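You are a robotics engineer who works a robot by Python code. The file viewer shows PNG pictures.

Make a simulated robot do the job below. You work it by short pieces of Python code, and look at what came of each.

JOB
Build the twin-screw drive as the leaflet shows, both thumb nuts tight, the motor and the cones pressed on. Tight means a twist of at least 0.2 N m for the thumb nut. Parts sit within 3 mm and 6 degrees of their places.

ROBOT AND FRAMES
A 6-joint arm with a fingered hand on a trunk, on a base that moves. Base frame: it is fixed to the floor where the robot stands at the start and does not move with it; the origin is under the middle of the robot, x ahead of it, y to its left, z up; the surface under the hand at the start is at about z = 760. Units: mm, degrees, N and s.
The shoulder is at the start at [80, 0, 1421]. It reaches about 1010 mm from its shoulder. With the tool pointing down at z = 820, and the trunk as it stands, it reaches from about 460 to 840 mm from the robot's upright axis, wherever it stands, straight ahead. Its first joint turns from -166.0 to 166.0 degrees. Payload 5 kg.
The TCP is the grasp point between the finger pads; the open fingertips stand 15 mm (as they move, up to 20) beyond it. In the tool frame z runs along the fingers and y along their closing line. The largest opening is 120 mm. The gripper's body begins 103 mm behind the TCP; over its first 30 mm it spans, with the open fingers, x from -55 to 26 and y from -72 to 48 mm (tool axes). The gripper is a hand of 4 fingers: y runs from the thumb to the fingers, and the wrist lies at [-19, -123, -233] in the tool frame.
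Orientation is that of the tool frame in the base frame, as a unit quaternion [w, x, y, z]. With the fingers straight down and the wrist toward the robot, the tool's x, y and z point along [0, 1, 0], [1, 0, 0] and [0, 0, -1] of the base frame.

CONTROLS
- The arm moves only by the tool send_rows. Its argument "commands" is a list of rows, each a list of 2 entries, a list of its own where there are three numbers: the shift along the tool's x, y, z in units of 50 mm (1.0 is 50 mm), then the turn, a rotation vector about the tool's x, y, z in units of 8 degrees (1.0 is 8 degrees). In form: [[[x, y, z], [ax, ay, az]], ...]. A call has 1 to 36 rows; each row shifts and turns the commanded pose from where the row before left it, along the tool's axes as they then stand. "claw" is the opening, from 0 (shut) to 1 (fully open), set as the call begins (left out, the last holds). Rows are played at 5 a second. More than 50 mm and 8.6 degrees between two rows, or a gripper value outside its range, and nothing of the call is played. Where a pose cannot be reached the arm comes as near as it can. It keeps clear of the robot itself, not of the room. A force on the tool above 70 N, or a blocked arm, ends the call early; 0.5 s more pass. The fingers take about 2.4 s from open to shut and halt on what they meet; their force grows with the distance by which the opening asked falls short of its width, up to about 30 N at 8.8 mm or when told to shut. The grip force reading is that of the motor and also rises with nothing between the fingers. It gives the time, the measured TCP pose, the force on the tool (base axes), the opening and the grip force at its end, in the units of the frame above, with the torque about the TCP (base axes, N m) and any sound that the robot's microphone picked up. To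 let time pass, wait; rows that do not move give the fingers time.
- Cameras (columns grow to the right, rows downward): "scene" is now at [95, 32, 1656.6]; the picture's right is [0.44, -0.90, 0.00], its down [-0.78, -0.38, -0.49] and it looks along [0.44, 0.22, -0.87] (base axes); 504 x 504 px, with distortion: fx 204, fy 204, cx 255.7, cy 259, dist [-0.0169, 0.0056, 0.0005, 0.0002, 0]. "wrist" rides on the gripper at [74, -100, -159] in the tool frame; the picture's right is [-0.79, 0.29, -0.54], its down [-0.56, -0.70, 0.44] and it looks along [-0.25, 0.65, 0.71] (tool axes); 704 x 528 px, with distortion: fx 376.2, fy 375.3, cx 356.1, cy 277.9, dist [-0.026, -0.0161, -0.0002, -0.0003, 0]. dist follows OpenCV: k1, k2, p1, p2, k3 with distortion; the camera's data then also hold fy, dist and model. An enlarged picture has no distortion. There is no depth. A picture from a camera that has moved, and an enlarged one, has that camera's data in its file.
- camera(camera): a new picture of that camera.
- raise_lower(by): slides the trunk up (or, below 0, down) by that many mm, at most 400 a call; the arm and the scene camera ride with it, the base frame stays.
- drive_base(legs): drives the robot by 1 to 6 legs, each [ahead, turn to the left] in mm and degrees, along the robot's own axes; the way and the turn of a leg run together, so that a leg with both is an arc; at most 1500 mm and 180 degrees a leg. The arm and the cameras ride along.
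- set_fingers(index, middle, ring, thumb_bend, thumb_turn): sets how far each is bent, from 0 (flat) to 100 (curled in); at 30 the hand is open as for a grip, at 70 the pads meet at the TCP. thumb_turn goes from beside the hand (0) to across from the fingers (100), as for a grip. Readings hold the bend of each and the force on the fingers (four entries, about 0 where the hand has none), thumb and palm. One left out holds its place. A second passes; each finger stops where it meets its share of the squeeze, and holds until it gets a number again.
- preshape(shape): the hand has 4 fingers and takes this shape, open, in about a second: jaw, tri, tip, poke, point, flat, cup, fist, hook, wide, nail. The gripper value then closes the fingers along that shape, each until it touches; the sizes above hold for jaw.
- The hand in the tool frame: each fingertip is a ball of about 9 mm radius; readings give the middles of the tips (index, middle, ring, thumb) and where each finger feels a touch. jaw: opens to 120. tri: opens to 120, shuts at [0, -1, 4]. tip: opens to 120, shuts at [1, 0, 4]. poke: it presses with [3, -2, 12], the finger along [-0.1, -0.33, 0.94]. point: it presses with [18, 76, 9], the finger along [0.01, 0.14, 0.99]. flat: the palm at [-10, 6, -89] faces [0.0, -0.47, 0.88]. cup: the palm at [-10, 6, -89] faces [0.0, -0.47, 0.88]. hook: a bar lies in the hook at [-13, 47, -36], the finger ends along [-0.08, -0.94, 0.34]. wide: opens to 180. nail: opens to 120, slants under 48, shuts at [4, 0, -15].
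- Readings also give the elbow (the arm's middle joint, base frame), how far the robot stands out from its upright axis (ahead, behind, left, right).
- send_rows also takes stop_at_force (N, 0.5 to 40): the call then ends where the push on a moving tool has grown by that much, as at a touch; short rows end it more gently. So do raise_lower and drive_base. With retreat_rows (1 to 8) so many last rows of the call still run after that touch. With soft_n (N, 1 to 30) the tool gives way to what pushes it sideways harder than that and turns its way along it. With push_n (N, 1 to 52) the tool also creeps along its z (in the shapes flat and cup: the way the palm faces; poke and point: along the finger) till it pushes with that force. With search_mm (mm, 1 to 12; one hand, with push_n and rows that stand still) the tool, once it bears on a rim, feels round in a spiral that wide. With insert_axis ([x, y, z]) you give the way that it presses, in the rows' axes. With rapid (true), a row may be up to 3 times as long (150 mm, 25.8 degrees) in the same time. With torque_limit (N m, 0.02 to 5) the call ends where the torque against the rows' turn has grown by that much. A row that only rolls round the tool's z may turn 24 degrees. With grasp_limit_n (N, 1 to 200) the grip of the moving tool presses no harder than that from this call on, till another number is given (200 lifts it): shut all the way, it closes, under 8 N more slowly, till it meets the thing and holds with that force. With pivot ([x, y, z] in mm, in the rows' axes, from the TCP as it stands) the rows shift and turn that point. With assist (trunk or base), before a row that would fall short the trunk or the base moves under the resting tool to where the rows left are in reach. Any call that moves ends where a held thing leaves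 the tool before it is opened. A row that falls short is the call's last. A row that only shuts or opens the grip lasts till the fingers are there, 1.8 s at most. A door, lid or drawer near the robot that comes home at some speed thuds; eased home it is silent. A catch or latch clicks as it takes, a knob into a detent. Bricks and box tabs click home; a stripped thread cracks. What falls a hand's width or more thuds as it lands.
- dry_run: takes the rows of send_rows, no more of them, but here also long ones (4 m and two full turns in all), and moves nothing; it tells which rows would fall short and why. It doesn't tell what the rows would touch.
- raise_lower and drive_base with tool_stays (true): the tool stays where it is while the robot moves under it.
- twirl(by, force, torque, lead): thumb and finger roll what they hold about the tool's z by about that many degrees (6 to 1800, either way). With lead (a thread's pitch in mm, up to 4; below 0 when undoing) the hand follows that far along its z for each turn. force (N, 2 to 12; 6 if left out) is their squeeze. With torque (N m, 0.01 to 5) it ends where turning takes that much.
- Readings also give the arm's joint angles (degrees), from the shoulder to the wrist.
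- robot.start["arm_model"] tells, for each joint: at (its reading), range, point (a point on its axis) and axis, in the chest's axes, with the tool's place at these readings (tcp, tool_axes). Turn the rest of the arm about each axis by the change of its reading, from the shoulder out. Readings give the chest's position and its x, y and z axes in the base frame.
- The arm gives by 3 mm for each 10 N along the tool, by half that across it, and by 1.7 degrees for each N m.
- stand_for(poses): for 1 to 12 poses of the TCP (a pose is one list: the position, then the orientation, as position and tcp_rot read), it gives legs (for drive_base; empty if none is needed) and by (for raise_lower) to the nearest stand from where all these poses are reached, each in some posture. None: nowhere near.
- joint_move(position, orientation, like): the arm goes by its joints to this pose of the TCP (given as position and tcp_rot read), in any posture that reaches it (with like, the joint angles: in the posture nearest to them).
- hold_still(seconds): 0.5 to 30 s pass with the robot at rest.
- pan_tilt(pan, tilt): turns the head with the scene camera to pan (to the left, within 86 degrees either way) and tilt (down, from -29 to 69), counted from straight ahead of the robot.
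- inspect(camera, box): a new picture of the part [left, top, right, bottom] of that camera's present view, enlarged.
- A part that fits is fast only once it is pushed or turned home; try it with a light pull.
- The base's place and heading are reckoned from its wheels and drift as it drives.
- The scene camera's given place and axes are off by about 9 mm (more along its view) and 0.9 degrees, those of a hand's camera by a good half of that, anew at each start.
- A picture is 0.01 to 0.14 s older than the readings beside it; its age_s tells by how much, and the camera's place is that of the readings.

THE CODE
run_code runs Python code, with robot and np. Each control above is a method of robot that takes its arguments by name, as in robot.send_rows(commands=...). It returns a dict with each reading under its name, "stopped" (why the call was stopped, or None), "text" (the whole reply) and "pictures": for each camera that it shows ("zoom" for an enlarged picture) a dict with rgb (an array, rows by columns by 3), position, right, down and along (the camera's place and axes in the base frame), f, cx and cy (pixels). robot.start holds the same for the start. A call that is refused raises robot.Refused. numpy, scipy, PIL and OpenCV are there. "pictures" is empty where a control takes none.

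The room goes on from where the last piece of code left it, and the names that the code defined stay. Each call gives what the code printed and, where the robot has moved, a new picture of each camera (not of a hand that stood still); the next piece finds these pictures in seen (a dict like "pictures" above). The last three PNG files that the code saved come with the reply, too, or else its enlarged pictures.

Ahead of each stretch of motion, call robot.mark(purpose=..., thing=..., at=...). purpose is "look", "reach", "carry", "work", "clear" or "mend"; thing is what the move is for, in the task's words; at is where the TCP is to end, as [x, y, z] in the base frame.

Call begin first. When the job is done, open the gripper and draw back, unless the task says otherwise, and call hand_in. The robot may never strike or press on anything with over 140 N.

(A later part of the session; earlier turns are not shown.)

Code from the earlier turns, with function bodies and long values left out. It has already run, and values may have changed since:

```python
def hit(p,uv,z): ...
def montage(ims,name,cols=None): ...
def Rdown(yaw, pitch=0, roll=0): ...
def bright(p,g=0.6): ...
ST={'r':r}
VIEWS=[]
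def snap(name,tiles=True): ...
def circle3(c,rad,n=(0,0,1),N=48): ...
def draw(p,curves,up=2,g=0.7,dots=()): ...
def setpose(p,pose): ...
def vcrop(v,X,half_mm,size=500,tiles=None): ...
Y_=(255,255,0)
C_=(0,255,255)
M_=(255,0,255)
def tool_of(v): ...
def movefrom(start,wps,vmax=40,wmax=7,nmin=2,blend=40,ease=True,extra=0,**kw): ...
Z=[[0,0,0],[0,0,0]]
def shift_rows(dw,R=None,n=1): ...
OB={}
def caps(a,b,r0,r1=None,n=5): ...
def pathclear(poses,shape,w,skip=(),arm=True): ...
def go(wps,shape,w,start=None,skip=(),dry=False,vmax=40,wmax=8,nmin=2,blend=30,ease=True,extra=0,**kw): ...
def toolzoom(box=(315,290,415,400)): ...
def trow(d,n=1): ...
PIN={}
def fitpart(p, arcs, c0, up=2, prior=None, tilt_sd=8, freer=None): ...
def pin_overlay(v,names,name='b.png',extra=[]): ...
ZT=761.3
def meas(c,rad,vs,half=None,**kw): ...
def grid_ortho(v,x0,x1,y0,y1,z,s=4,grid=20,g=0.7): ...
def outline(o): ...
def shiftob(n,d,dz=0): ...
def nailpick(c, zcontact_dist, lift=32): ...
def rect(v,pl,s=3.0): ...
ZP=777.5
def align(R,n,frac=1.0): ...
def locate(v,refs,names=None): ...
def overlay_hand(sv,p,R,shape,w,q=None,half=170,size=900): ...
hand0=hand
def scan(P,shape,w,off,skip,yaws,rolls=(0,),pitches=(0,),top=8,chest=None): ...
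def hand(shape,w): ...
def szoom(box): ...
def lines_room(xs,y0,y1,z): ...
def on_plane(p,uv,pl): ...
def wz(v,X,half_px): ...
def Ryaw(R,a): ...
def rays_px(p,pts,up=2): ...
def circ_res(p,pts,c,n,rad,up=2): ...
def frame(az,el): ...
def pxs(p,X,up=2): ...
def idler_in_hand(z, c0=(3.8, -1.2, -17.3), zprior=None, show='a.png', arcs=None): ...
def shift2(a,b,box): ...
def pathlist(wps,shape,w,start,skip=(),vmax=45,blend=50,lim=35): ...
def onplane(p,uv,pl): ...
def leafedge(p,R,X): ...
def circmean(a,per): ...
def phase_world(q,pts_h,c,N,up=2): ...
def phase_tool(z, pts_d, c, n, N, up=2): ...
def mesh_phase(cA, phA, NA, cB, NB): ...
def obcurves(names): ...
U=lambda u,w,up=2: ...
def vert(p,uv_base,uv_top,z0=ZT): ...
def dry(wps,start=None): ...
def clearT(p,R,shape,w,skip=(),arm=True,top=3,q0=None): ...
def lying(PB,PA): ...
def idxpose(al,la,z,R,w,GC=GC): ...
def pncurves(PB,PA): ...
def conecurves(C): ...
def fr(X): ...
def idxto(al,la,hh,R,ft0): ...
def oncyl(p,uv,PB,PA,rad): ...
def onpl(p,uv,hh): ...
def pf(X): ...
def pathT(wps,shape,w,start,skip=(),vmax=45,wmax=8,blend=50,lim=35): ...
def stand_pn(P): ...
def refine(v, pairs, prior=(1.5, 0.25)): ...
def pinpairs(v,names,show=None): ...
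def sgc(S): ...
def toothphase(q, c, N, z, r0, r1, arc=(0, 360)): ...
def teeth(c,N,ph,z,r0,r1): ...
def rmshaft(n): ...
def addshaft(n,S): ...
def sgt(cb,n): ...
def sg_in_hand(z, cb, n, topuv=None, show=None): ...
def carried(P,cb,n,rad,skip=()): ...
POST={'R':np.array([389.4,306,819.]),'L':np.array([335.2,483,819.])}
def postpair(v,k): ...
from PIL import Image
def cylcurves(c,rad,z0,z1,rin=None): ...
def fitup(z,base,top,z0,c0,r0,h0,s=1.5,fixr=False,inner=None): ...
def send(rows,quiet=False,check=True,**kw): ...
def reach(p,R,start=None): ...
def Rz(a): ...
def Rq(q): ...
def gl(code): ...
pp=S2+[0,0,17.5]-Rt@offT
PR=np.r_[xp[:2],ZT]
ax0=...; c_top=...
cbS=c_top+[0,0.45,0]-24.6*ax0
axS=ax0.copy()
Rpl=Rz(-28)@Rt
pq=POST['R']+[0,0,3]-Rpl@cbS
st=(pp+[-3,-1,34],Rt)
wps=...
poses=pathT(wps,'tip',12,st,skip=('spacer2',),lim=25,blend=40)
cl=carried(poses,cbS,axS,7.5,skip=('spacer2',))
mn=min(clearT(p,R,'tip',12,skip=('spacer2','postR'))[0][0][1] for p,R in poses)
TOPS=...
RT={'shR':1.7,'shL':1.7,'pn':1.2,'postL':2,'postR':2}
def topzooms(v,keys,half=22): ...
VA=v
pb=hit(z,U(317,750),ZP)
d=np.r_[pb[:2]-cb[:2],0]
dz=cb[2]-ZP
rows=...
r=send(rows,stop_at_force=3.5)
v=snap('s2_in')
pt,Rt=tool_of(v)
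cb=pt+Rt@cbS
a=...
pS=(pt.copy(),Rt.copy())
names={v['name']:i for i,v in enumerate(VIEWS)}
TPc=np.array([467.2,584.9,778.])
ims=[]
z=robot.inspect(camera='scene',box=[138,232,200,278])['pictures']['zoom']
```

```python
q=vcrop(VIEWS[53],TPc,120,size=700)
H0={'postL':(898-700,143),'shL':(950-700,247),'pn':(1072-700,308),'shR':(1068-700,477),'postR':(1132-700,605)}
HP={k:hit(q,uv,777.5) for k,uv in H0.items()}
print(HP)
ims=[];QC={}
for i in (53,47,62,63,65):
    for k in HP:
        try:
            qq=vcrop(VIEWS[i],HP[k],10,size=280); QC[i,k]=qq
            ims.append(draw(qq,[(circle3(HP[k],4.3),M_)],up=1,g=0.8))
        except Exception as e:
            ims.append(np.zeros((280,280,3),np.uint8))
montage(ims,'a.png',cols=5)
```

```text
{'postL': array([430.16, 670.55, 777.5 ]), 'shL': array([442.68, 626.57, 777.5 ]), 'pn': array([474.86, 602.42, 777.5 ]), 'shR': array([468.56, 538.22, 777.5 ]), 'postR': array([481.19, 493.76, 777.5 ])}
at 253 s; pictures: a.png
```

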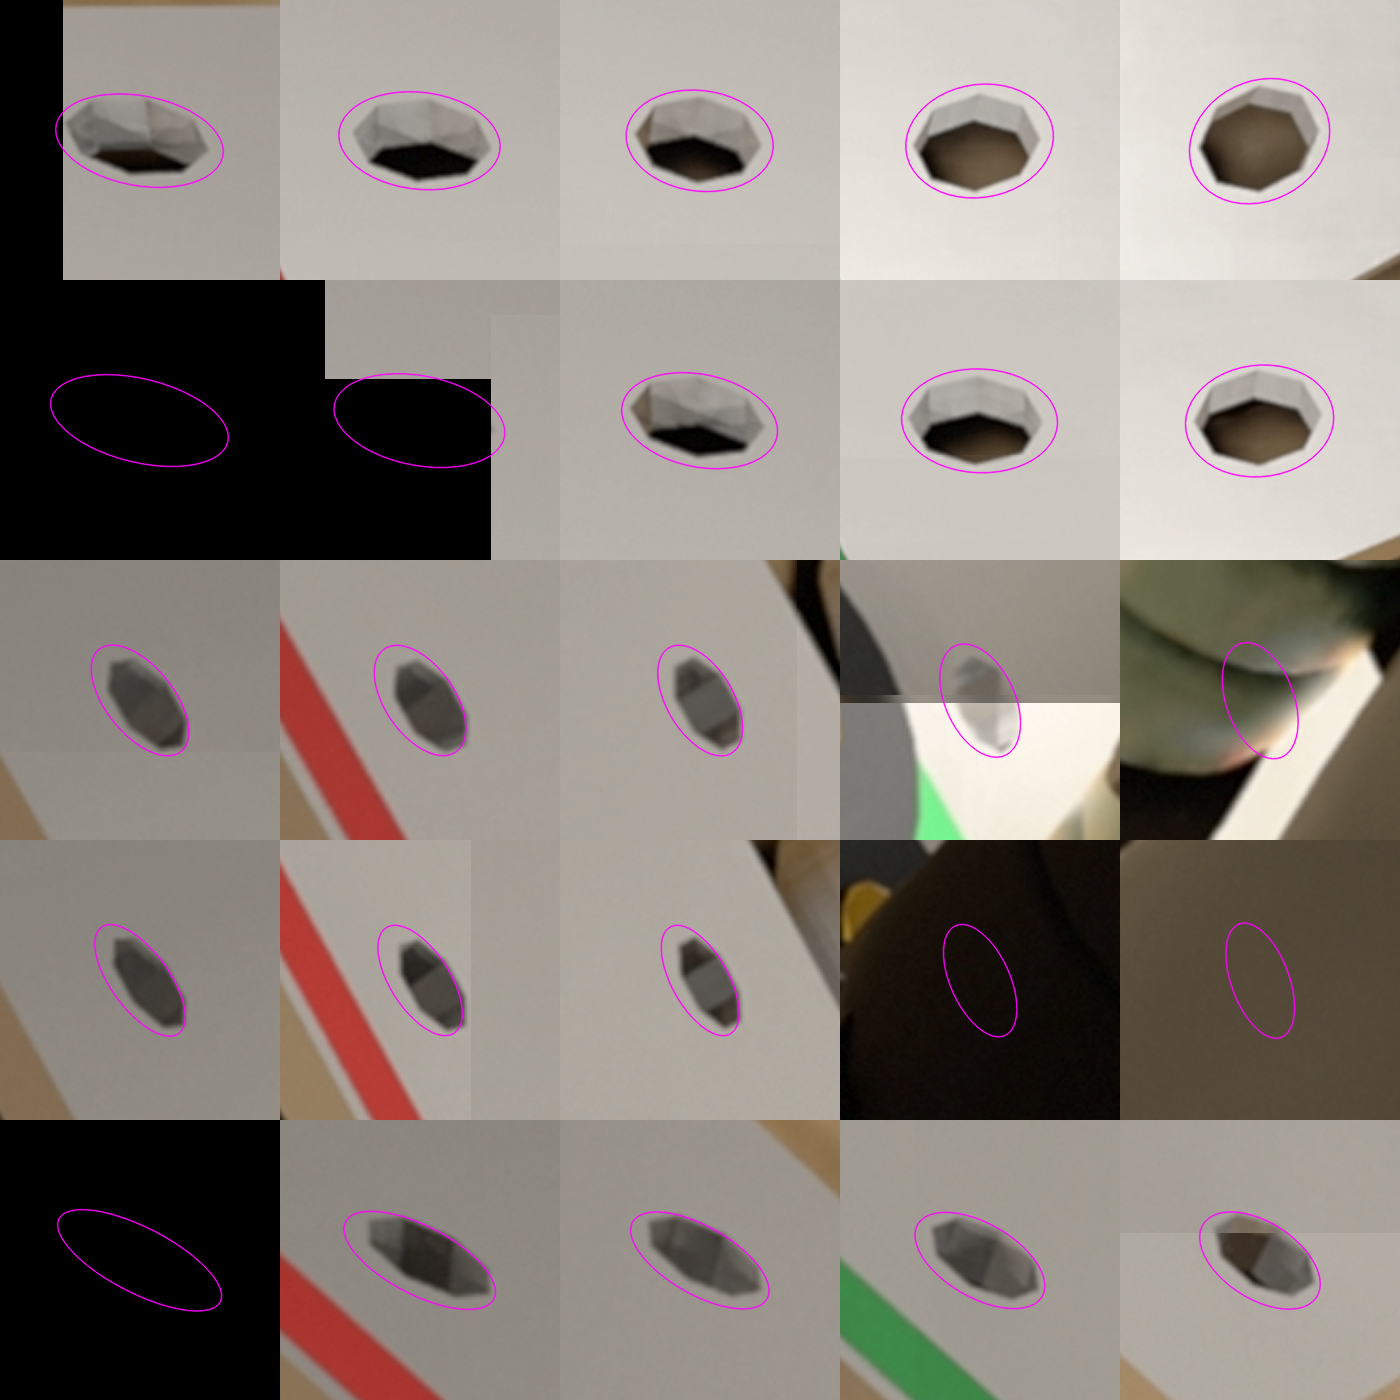

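```python
obs={'postL':{53:(138,136),62:(146,144),63:(148,143)},'shL':{53:(142,139),62:(151,146),63:(153,145),65:(149,138)},'pn':{53:(139,140),47:(137,136),62:(147,142),63:(151,143),65:(145,136)},'shR':{53:(137,142),47:(135,140),62:(144,143),65:(145,138)},'postR':{53:(139,138),47:(139,137),65:(145,135)}}
def tri(lst):
    A=np.zeros((3,3)); b=np.zeros(3); L=[]
    for p,uv in lst:
        o=np.array(p['position'],float); dd=hit(p,uv,0)-o; dd/=np.linalg.norm(dd)
        M=np.eye(3)-np.outer(dd,dd); A+=M; b+=M@o; L.append((o,M))
    X=np.linalg.solve(A,b); return X,[round(float(np.linalg.norm(M@(X-o))),2) for o,M in L]
HT={}
for k,o in obs.items():
    HT[k],res=tri([(QC[i,k],uv) for i,uv in o.items()]); print(k,HT[k],res)
zt_=np.mean([x[2] for x in HT.values()]); print(zt_)
uP=(HT['postL']-HT['postR'])[:2]; print(np.linalg.norm(uP), np.linalg.norm((HT['shL']-HT['shR'])[:2]),np.degrees(np.arctan2(uP[1],uP[0])))
uP/=np.linalg.norm(uP); nP=np.array([uP[1],-uP[0]]); oP=np.mean([HT[k][:2] for k in ('postL','postR','shL','shR')],0)
def PL(X): return np.array([(X[:2]-oP)@nP,(X[:2]-oP)@uP])
for k in HT: print(k,PL(HT[k]))
for uv in [(1007-700,116),(1026-700,124),(1263-700,560),(1257-700,581),(1102-700,666),(1076-700,660),(883-700,267)]:
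    print(uv,PL(hit(q,uv,zt_)))
uB=(POST['L']-POST['R'])[:2]; print(np.linalg.norm(uB),np.degrees(np.arctan2(uB[1],uB[0]))); uB/=np.linalg.norm(uB); nB=np.array([uB[1],-uB[0]]); oB=(POST['L']+POST['R'])[:2]/2
for k in TOPS: print(k,(TOPS[k][:2]-oB)@nB,(TOPS[k][:2]-oB)@uB)
ims=[]
N1=np.array([527.3,614.5,773.3]); N2=np.array([332.3,559.6,773.3]); MO=np.array([416.8,537.5,799.])
QN={}
for nm,X,hf,ii in (('N1',N1,22,(53,47,62)),('N2',N2,22,(62,63,57)),('MO',MO-[0,0,19],34,(62,65,57))):
    for i in ii:
        qq=vcrop(VIEWS[i],X-[0,0,5]*(nm!='MO') if False else X,hf,size=460); QN[nm,i]=qq
        cs=cylcurves(X,12.7,ZT,773.3) if nm!='MO' else cylcurves(X,14,ZT,799)
        ims.append(draw(qq,cs,up=1,g=0.7))
montage(ims,'a.png',cols=3)
```

```text
postL [430.1  670.01 778.1 ] [0.25, 0.16, 0.1]
shL [442.78 625.82 778.3 ] [0.2, 0.14, 0.09, 0.0]
pn [474.68 601.88 778.31] [0.02, 0.15, 0.15, 0.14, 0.04]
shR [468.33 537.86 778.06] [0.03, 0.08, 0.12, 0.18]
postR [481.09 493.68 778.26] [0.11, 0.02, 0.13]
778.2053994874922
183.56249883639381 91.59140888051736 106.12677099616435
postL [ 0.02 91.78]
shL [-0.07 45.8 ]
pn [23.92 13.95]
shR [  0.03 -45.79]
postR [  0.02 -91.78]
(307, 116) [ 35.69 103.56]
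(326, 124) [40.46 99.38]
(563, 560) [ 39.77 -98.76]
(557, 581) [  34.78 -104.16]
(402, 666) [ -13.07 -103.76]
(376, 660) [-17.75 -98.62]
(183, 267) [-18.25  41.56]
183.17565765324122 106.92711497893758
shR -0.011939368084269174 -46.15143609681638
shL 0.020477954058708753 45.6210711262285
pn 23.827517011055594 14.00958370364861
postL 1.225408740308901e-14 91.58782882662062
postR -0.037168417161582805 -91.50374549076494
at 253 s; pictures: a.png
```

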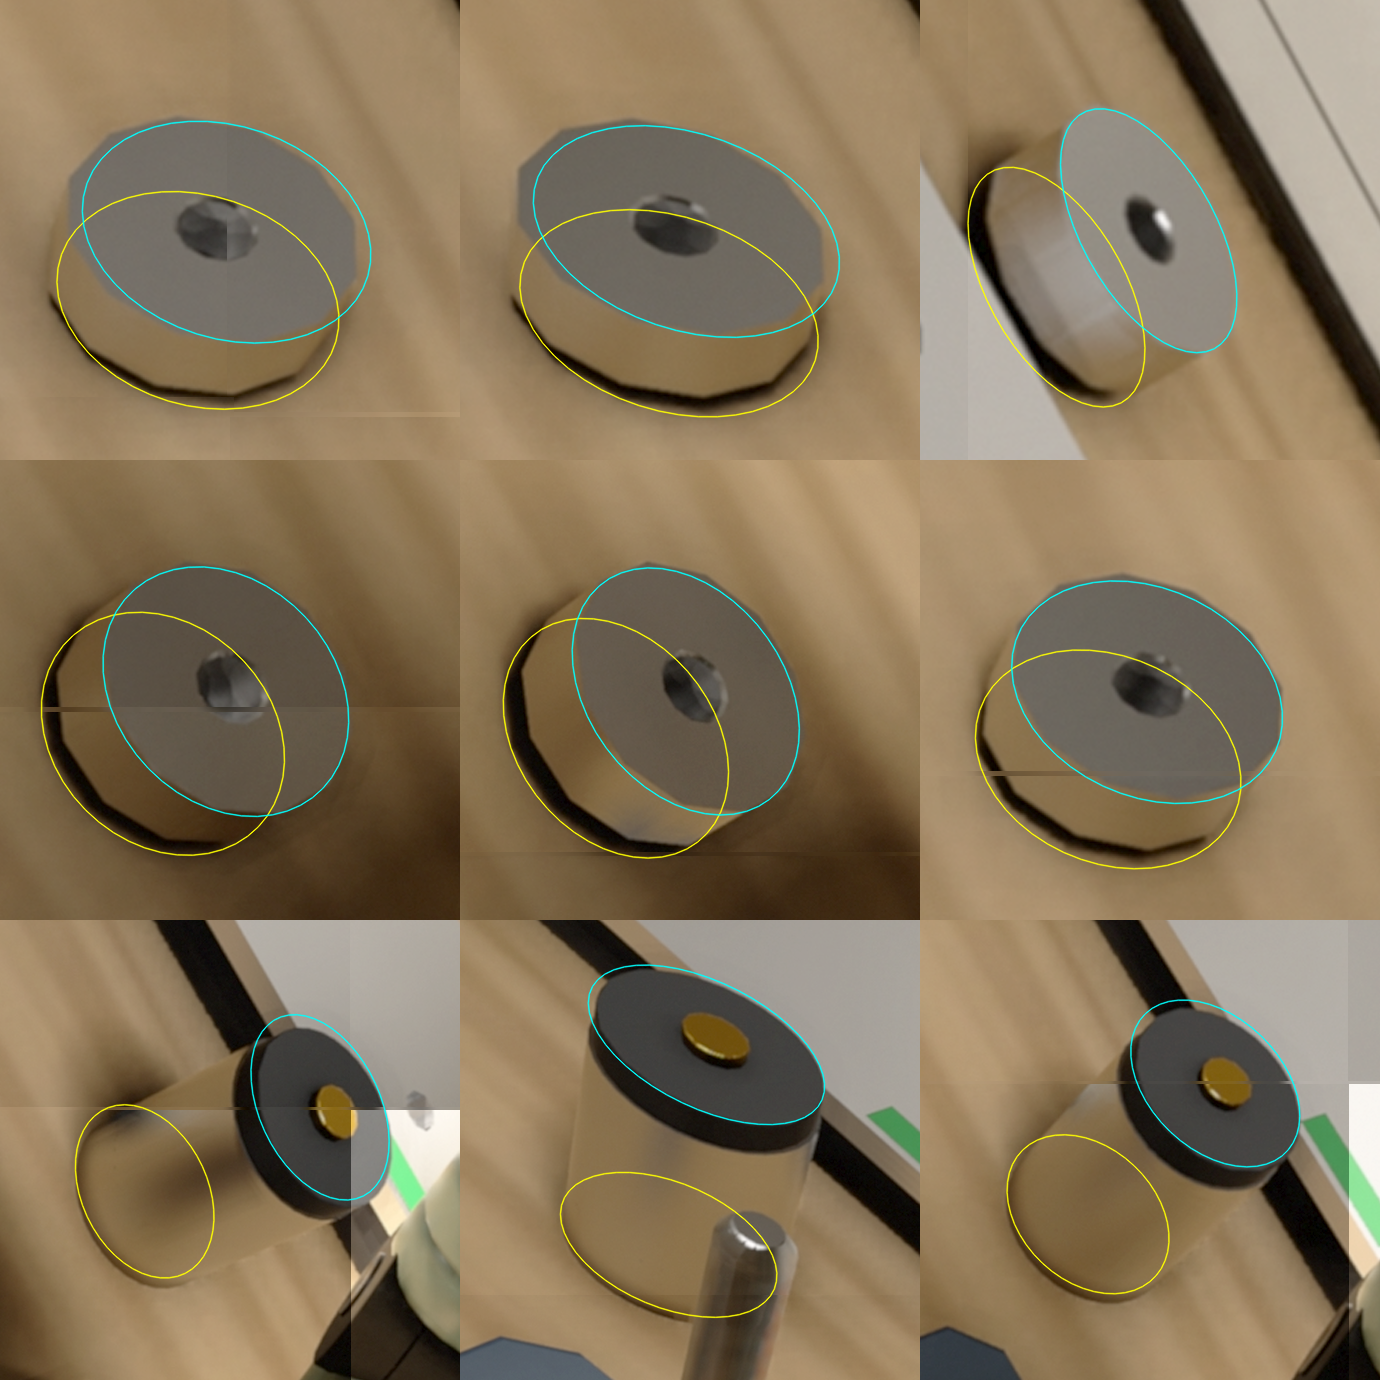

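```python
N1,res=tri([(QN['N1',53],(217,229)),(QN['N1',47],(216,224)),(QN['N1',62],(230,229))]); print(N1,res,PL(N1))
N2,res=tri([(QN['N2',62],(232,226)),(QN['N2',63],(236,226)),(QN['N2',57],(231,224))]); print(N2,res)
MO,res=tri([(QN['MO',62],(337,191)),(QN['MO',65],(256,117)),(QN['MO',57],(307,161))]); print(MO,res,PL(MO))
OB['nut1']=('c',N1[:2].copy(),13,774,760.7); OB['nut2']=('c',N2[:2].copy(),13,774,760.7); OB['motor']=('c',MO[:2].copy(),14.3,801,760.7)
def PW(n,u,z): return np.r_[oP+n*nP+u*uP,z]
outl=[(-13,104),(35,104),(40,99),(40,-99),(35,-104),(-13,-104),(-18,-99),(-18,99),(-13,104)]
ims=[]
for i,uu in ((63,80),(65,-90),(66,-90),(58,-100)):
    qq=vcrop(VIEWS[i],PW(-10,uu,773),32,size=690)
    ims.append(draw(qq,[(np.array([PW(n,u,778.2) for n,u in outl]),C_),(np.array([PW(n,u,773.2) for n,u in outl]),M_)],up=1,g=0.45))
montage(ims,'a.png',cols=2)
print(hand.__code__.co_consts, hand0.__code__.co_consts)
for sh in ('jaw','tri'):
    try:
        H=hand(sh,60); print(sh,type(H),np.shape(H) if not isinstance(H,tuple) else [np.shape(x) for x in H])
    except Exception as e: print(sh,e)
```

```text
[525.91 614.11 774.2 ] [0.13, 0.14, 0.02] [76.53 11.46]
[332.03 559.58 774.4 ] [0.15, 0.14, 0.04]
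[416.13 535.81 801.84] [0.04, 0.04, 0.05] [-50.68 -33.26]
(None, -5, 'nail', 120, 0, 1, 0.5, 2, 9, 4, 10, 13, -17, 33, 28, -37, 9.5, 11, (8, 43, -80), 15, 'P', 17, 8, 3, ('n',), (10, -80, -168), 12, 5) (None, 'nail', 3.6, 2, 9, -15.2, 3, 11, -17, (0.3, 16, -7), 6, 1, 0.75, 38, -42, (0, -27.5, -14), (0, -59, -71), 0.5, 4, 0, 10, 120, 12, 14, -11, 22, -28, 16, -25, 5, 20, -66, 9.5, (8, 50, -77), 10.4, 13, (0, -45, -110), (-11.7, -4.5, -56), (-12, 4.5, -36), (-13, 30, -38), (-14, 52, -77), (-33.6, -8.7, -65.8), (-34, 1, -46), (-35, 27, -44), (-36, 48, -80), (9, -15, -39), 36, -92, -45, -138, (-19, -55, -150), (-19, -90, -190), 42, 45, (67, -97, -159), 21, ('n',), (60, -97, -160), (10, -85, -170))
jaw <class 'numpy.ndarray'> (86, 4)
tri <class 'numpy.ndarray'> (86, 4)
at 253 s; pictures: a.png
```

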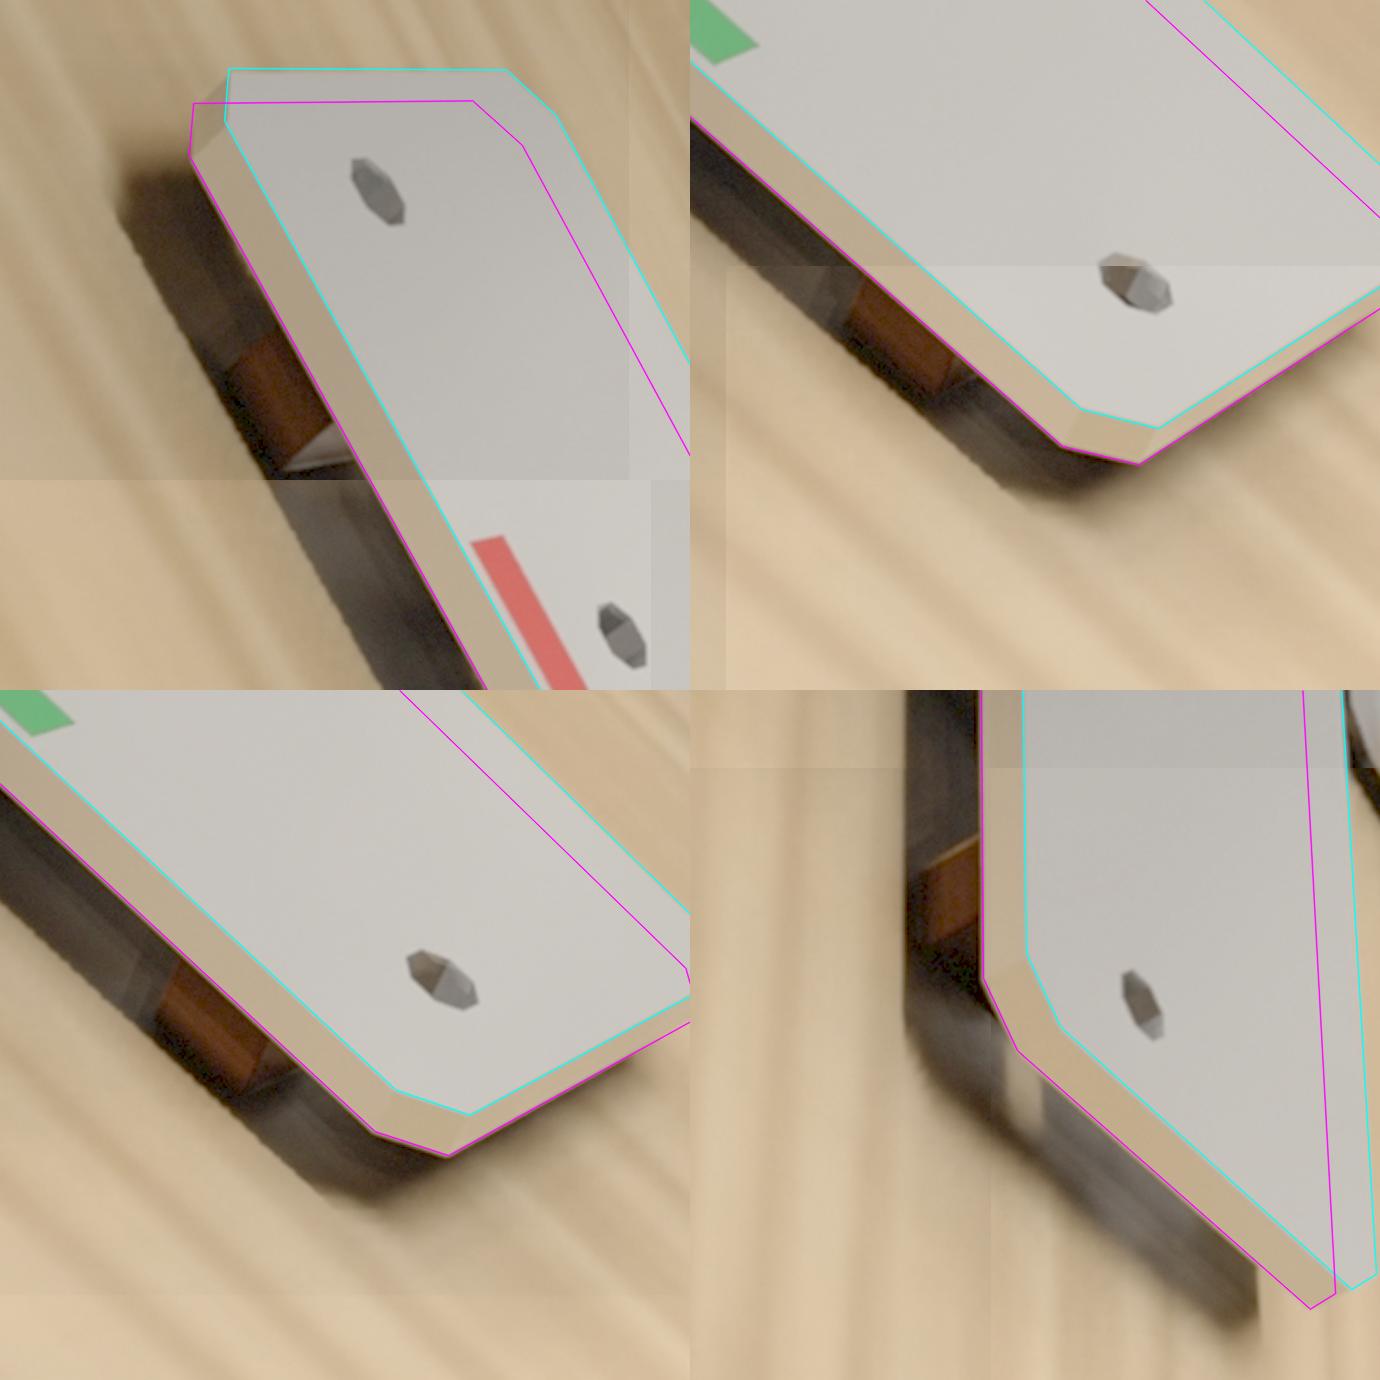

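```python
yP=np.degrees(np.arctan2(nP[1],nP[0])); yB=np.degrees(np.arctan2(nB[1],nB[0])); print(yP,yB)
def BW(n,u,z): return np.r_[oB+n*nB+u*uB,z]
OB['top']=('b',PW(11,0,0)[:2],yP,29,104,778.2,760.7)
for nm,p,y in (('pick',PW(11,10,779.5),yP),('pickhover',PW(11,10,830),yP),('high',PW(11,10,900),yP),('over',BW(11,10,895),yB),('mid',BW(11,10,850),yB),('seat',BW(11,10,809),yB)):
    R=Rdown(y,0.5,0)
    print(nm,p,clearT(p,R,'tip',64,skip=('top',),top=4),reach(p,R)[:100])
```

```text
16.12677099616436 16.927114978937592
pick [463.36 594.5  779.5 ] ([('nut1', 2.7, 0), ('table', 4.4, 15), ('motor', 17.5, 19), ('leaf1', 52.8, 0)], 'q=[-76.  27.  79. -32. -85.  56.] err=0') every row is in reach
pickhover [463.36 594.5  830.  ] ([('motor', 31.6, 15), ('nut1', 44.6, 0), ('table', 54.9, 15), ('leaf1', 75.5, 0)], 'q=[-76.  29.  85. -32. -92.  52.] err=0') every row is in reach
high [463.36 594.5  900.  ] ([('motor', 90.8, 15), ('leaf1', 110.4, 0), ('shR', 112.0, 88), ('nut1', 113.9, 0)], 'q=[ -76.   33.   91.  -32. -100.   47.] err=0') every row is in reach
over [369.7  408.69 895.  ] ([('shL', 36.4, 15), ('shR', 52.6, 15), ('pns', 73.5, 0), ('idl1h', 82.7, 15)], 'q=[ -83.    8.  129.  -38. -114.   43.] err=0') every row is in reach
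mid [369.7  408.69 850.  ] ([('shR', 19.6, 49), ('pns', 33.4, 0), ('shL', 33.8, 15), ('idl1h', 40.5, 15)], 'q=[ -83.    4.  125.  -36. -108.   48.] err=0') every row is in reach
seat [369.7  408.69 809.  ] ([('idl1', 10.5, 15), ('shR', 10.6, 46), ('pn', 12.4, 0), ('idl1h', 13.4, 15)], 'q=[ -83.    1.  121.  -35. -102.   52.] err=0') every row is in reach
at 253 s; pictures: scene, wrist
```

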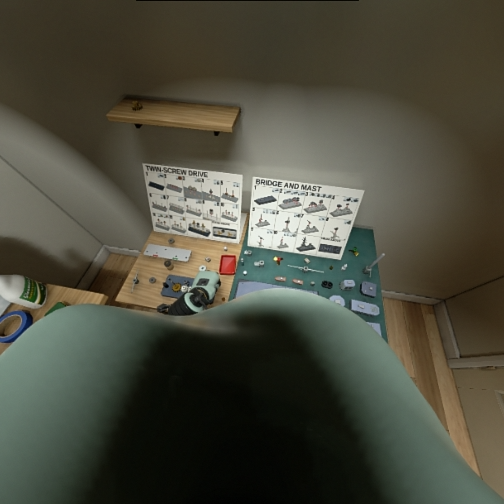

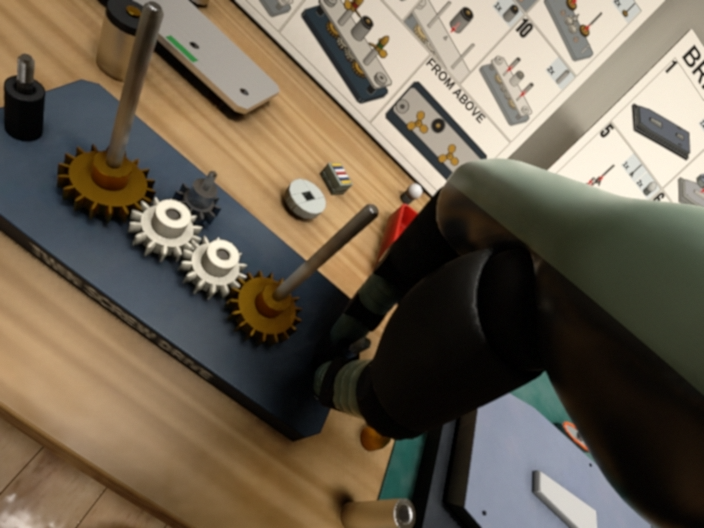

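```python
pt,Rt=pS
pup=pt+[0,0,48]
Rp=Rdown(yP,0.5,0); pp=PW(11,12,779.5); hover=pp+[0,0,26]
wps=[(np.array([440,335,885.]),Rdown(20,1.5,-1.5)),(np.array([450,470,895.]),Rp),(np.r_[pp[:2]+[0,-10],850],Rp),(hover,Rp)]
print(clearT(pup,Rt,'tip',120,top=4))
poses=pathT(wps,'tip',120,(pup,Rt),lim=22,blend=45)
robot.mark(purpose='clear',thing='second spacer',at=[float(x) for x in pup])
r=send([Z,Z]+shift_rows([0,0,8],Rt,1)+shift_rows([0,0,40],Rt,2),claw=25/120)
if r['stopped'] is None and r['grip_width']>18:
    robot.mark(purpose='reach',thing='top plate',at=[float(x) for x in pp])
    r=robot.preshape(shape='tri'); ST['r']=r; print(r['fingertips'],r['grip_width'])
    movefrom((pup,Rt),wps,vmax=45,wmax=8,blend=45,claw=65/120,grasp_limit_n=14)
    v=snap('tp_hover'); locate(v,[6,7,9,13,20,24,27,53,62]); print(tool_of(v)[0],hover)
    w_=setpose(v['w'],*[None]) if False else None
    Image.fromarray(v['w']['rgb']).resize((1408,1056),Image.LANCZOS).save('w.png')
```

```text
([('shR', 44.0, 34), ('sleeve1', 48.7, 15), ('postR', 55.3, 34), ('base', 59.2, 15)], 'q=[ -77.  -11.  139.  -34. -102.   39.] err=0')
3 [441. 356. 886.] [('shR', 6.3, 15), ('postR', 57.6, 15)] q=[ -69.    3.  134.  -31. -108.   32.] err=0
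4 [445. 396. 890.] [('shR', 11.0, 15), ('shL', 59.0, 15)] q=[ -71.    8.  128.  -31. -108.   35.] err=0
10 [463. 593. 819.] [('motor', 21.9, 15), ('nut1', 32.4, 0)] q=[-76.  28.  84. -32. -90.  53.] err=0
11 [463. 596. 806.] [('nut1', 19.1, 0), ('motor', 21.3, 15)] q=[-76.  28.  81. -32. -89.  54.] err=0
rows 11 max dq 9.0
stopped: None | time=255.7 position=[389.4, 308.1, 846.8] ft_force=[0.2, 0.4, -0.3] moment=[0.0, 0.01, -0.04] grip_width=25.2 finger_force=0.1 finger forces=[0.0, 0.0, 0.0, 0.0, 0.0, 0.0] fingertips=[[0.5, 21.1, 5.7], [-11.5, -4.5, -56.5], [-32.6, -8.6, -65.5], [0.1, -22.2, 3.9]] joint angles=[-76.5, -10.4, 0.0, 138.7, -33.7, -102.1, 38.5] robot x, y, heading=[132.3, 2.4, -0.0] stands out=[315.0, 296.0, 353.0, 338.0]
[[11.7, 66.8, 4.5], [-11.6, 64.5, 4.0], [-32.6, -8.6, -65.5], [0.0, -68.6, 2.0]] 115.2
stopped: None | time=259.3 position=[464.5, 597.6, 803.3] ft_force=[0.0, 0.5, 0.2] moment=[-0.02, 0.03, -0.03] grip_width=64.5 finger_force=0.0 finger forces=[0.1, 0.0, 0.0, 0.0, 0.0, 0.0] fingertips=[[11.2, 41.2, 5.1], [-10.5, 40.4, 4.9], [-32.6, -8.6, -65.5], [0.5, -42.8, 3.4]] joint angles=[-75.5, 28.6, 0.0, 80.5, -31.7, -88.5, 54.4] robot x, y, heading=[132.3, 2.4, -0.0] stands out=[420.0, 296.0, 653.0, 338.0]
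reg n 163 inl 156 med 0.05 [ 0.   -0.78  0.1   0.09  0.08  0.05]
[463.7  596.86 804.7 ] [462.81 596.42 805.5 ]
at 259 s; pictures: scene, wrist, w.png
```

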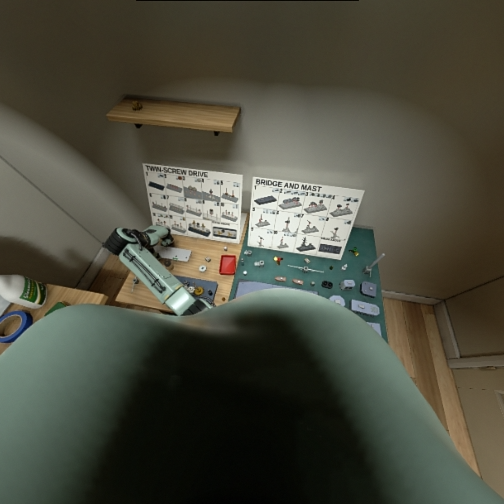

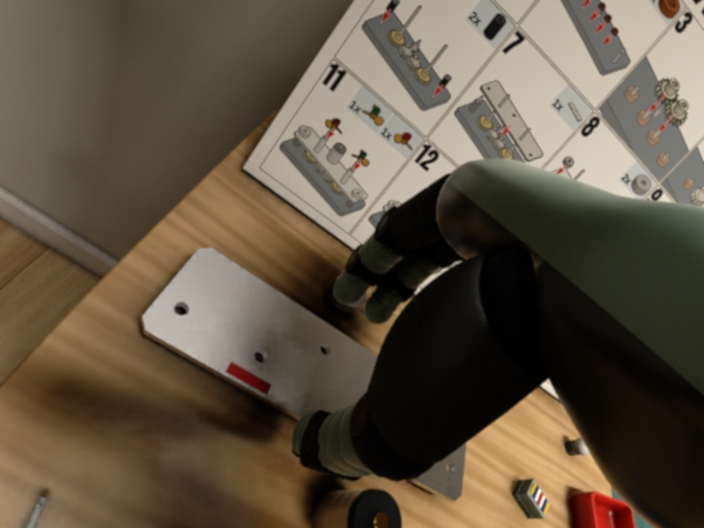

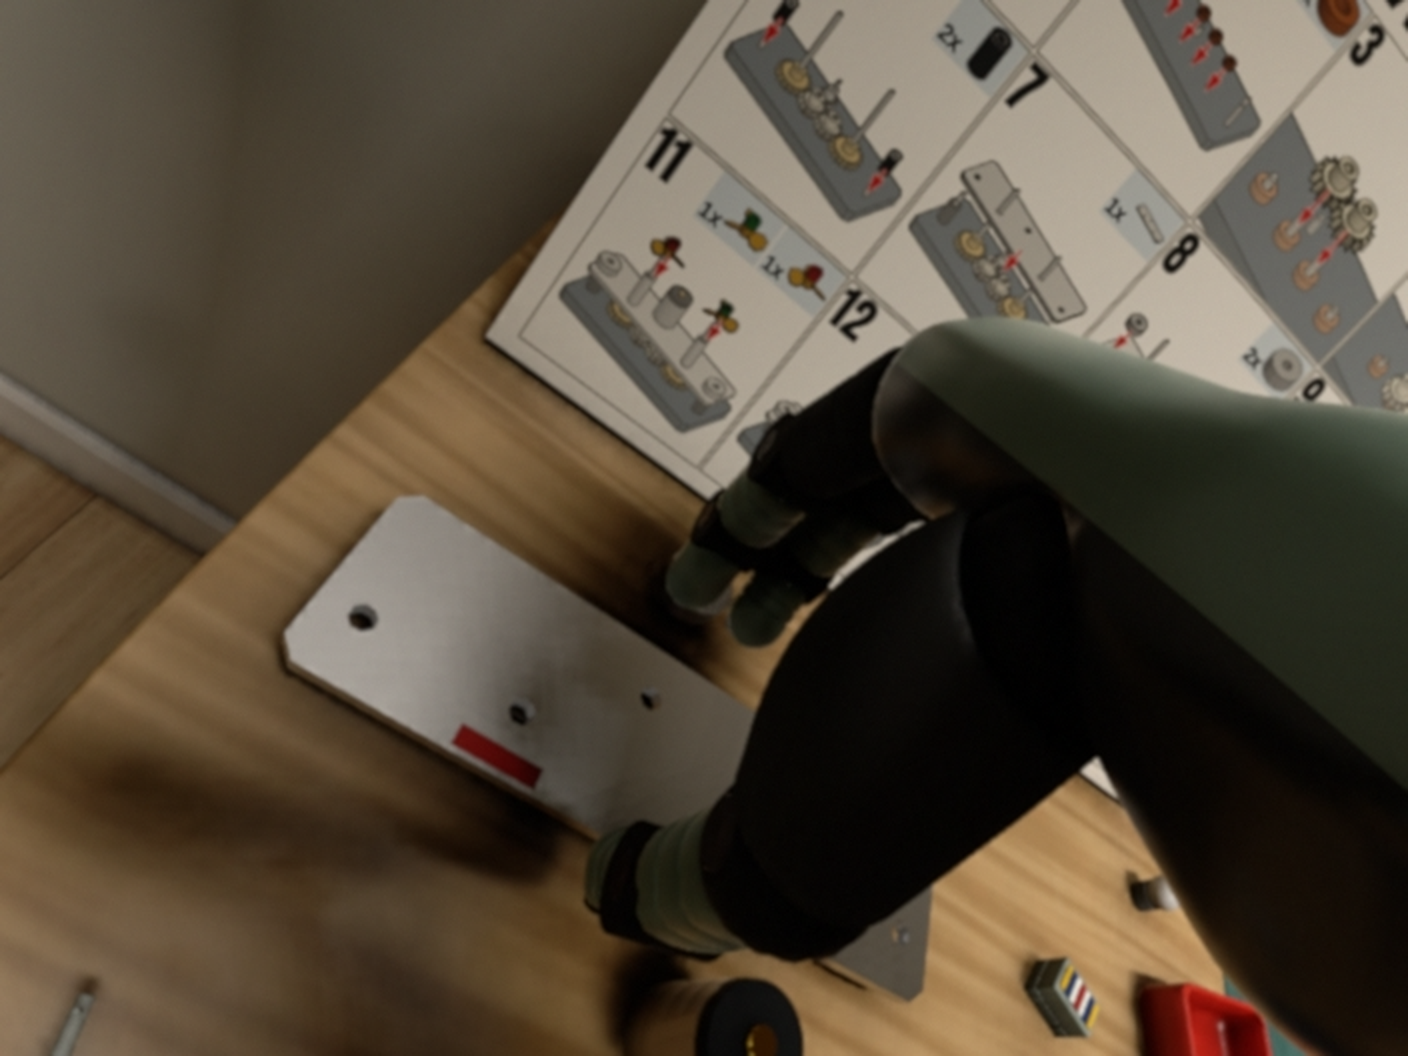

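```python
HOLES={'postL':(0,91.75),'shL':(0,45.8),'pn':(23.9,13.95),'shR':(0,-45.8),'postR':(0,-91.75)}
def octa(n,u,z,W=PW,rad=3.65): 
    return np.array([W(n+rad*np.cos(t),u+rad*np.sin(t),z) for t in np.radians(np.arange(0,361,45))])
def platecurves(W,zt): return [(np.array([W(n,u,zt) for n,u in outl]),C_),(np.array([W(n,u,zt-5) for n,u in outl]),Y_)]+[(octa(n,u,zt,W),M_) for n,u in HOLES.values()]
ims=[]
for k in ('postL','shL','pn','postR'):
    zz=wz(v,PW(*HOLES[k],778.2),30)
    ims.append(draw(zz,platecurves(PW,778.2),up=1,g=0.6))
montage(ims,'a.png',cols=2)
pt,Rt=tool_of(v)
ft=np.array(ST['r']['fingertips']); 
for f in ft[[0,1,3]]:
    X=pt+Rt@f; print(PL(X),X[2])
```

```text
[53.24 23.22] 799.8413403345945
[52.38  1.53] 800.1907652603456
[-30.8   12.76] 800.9662741163703
at 259 s; pictures: a.png
```

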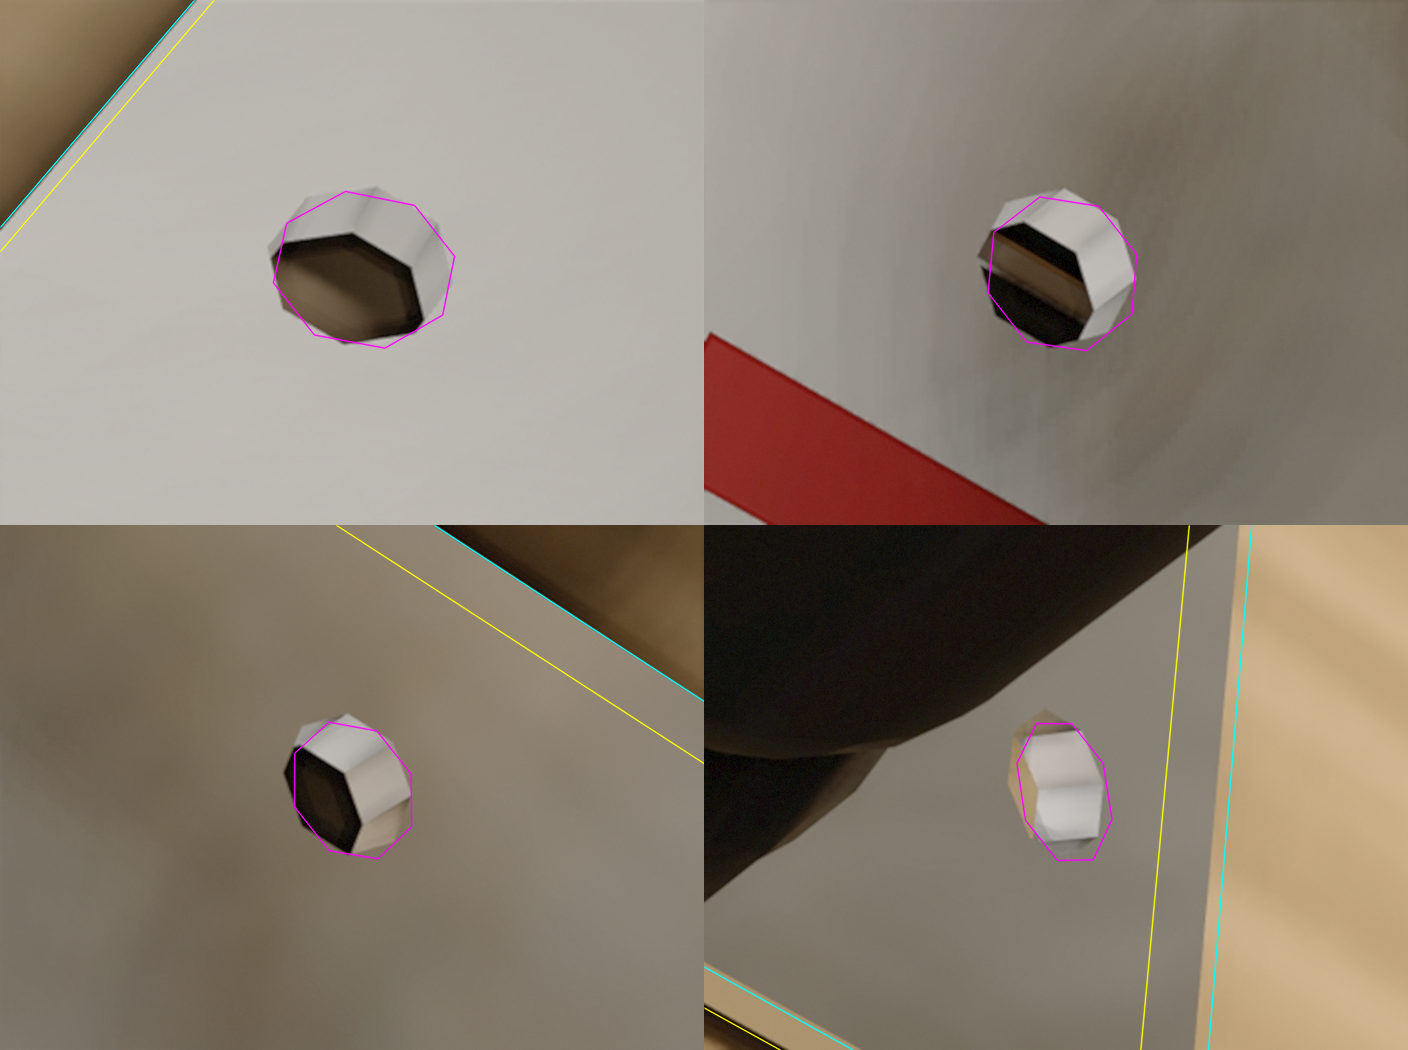

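```python
Rp=Rdown(yP,1.15,0)
mid=(ft[0]+ft[1])/4+ft[3]/2
pp=PW(10.8,12.3,775.4)-Rp@mid
print(pp-pt)
r=movefrom((pt,Rt),[(pp,Rp)],vmax=10,nmin=3)
if r['stopped'] is None:
    r=send([Z]*5,claw=0,grasp_limit_n=13)
    print(r.get('touch'))
    v=snap('tp_grip'); locate(v,[6,7,9,13,20,24,27,53,62,67]); pt,Rt=tool_of(v); print(pt,pp)
    ft=np.array(r['fingertips'])
    for f in ft[[0,1,3]]:
        X=pt+Rt@f; print(PL(X),X[2])
    ims=[]
    for k in ('postL','shL','pn','postR'):
        zz=wz(v,PW(*HOLES[k],778.2),30)
        ims.append(draw(zz,platecurves(PW,778.2),up=1,g=0.6))
    montage(ims,'a.png',cols=2)
    zz=wz(v,PW(20,12,778.2),90); Image.fromarray(draw(zz,platecurves(PW,778.2),up=2,g=0.55)).save('b.png')
```

```text
[ -0.17  -0.36 -25.08]
stopped: None | time=260.4 position=[463.5, 597.1, 779.1] ft_force=[0.1, -0.2, 1.0] moment=[-0.03, 0.0, 0.01] grip_width=64.5 finger_force=0.0 finger forces=[0.0, 0.0, 0.0, 0.0, 0.0, 0.0] fingertips=[[11.2, 41.2, 5.1], [-10.5, 40.4, 4.9], [-32.6, -8.6, -65.5], [0.5, -42.8, 3.4]] joint angles=[-75.6, 27.0, 0.0, 78.4, -32.3, -84.5, 56.9] robot x, y, heading=[132.3, 2.4, -0.0] stands out=[420.0, 296.0, 649.0, 338.0]
stopped: None | time=262.2 position=[463.7, 597.1, 778.7] ft_force=[-0.2, 0.0, 0.3] moment=[0.01, -0.01, -0.02] grip_width=51.4 finger_force=13.4 finger forces=[6.3, 6.2, 0.0, 0.1, 12.4, 0.0] fingertips=[[11.8, 35.1, 5.1], [-10.8, 35.3, 5.4], [-33.3, -6.6, -76.2], [0.2, -37.9, 3.1]] joint angles=[-75.6, 27.0, 0.0, 78.4, -32.4, -84.4, 57.0] robot x, y, heading=[132.3, 2.4, -0.0] stands out=[416.0, 296.0, 649.0, 338.0]
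[[11.6, 28.2, 4.5], [-10.5, 28.0, 4.8], None, [-0.1, -30.5, 3.9]]
reg n 143 inl 140 med 0.04 [-0.01 -1.13  0.78  0.02 -0.17  0.  ]
[463.87 595.29 779.19] [463.53 596.5  779.62]
[46.92 22.43] 774.9357464411904
[47.11 -0.17] 774.4919387196189
[-26.11  10.86] 775.2564711365169
at 262 s; pictures: scene, wrist, a.png, b.png
```

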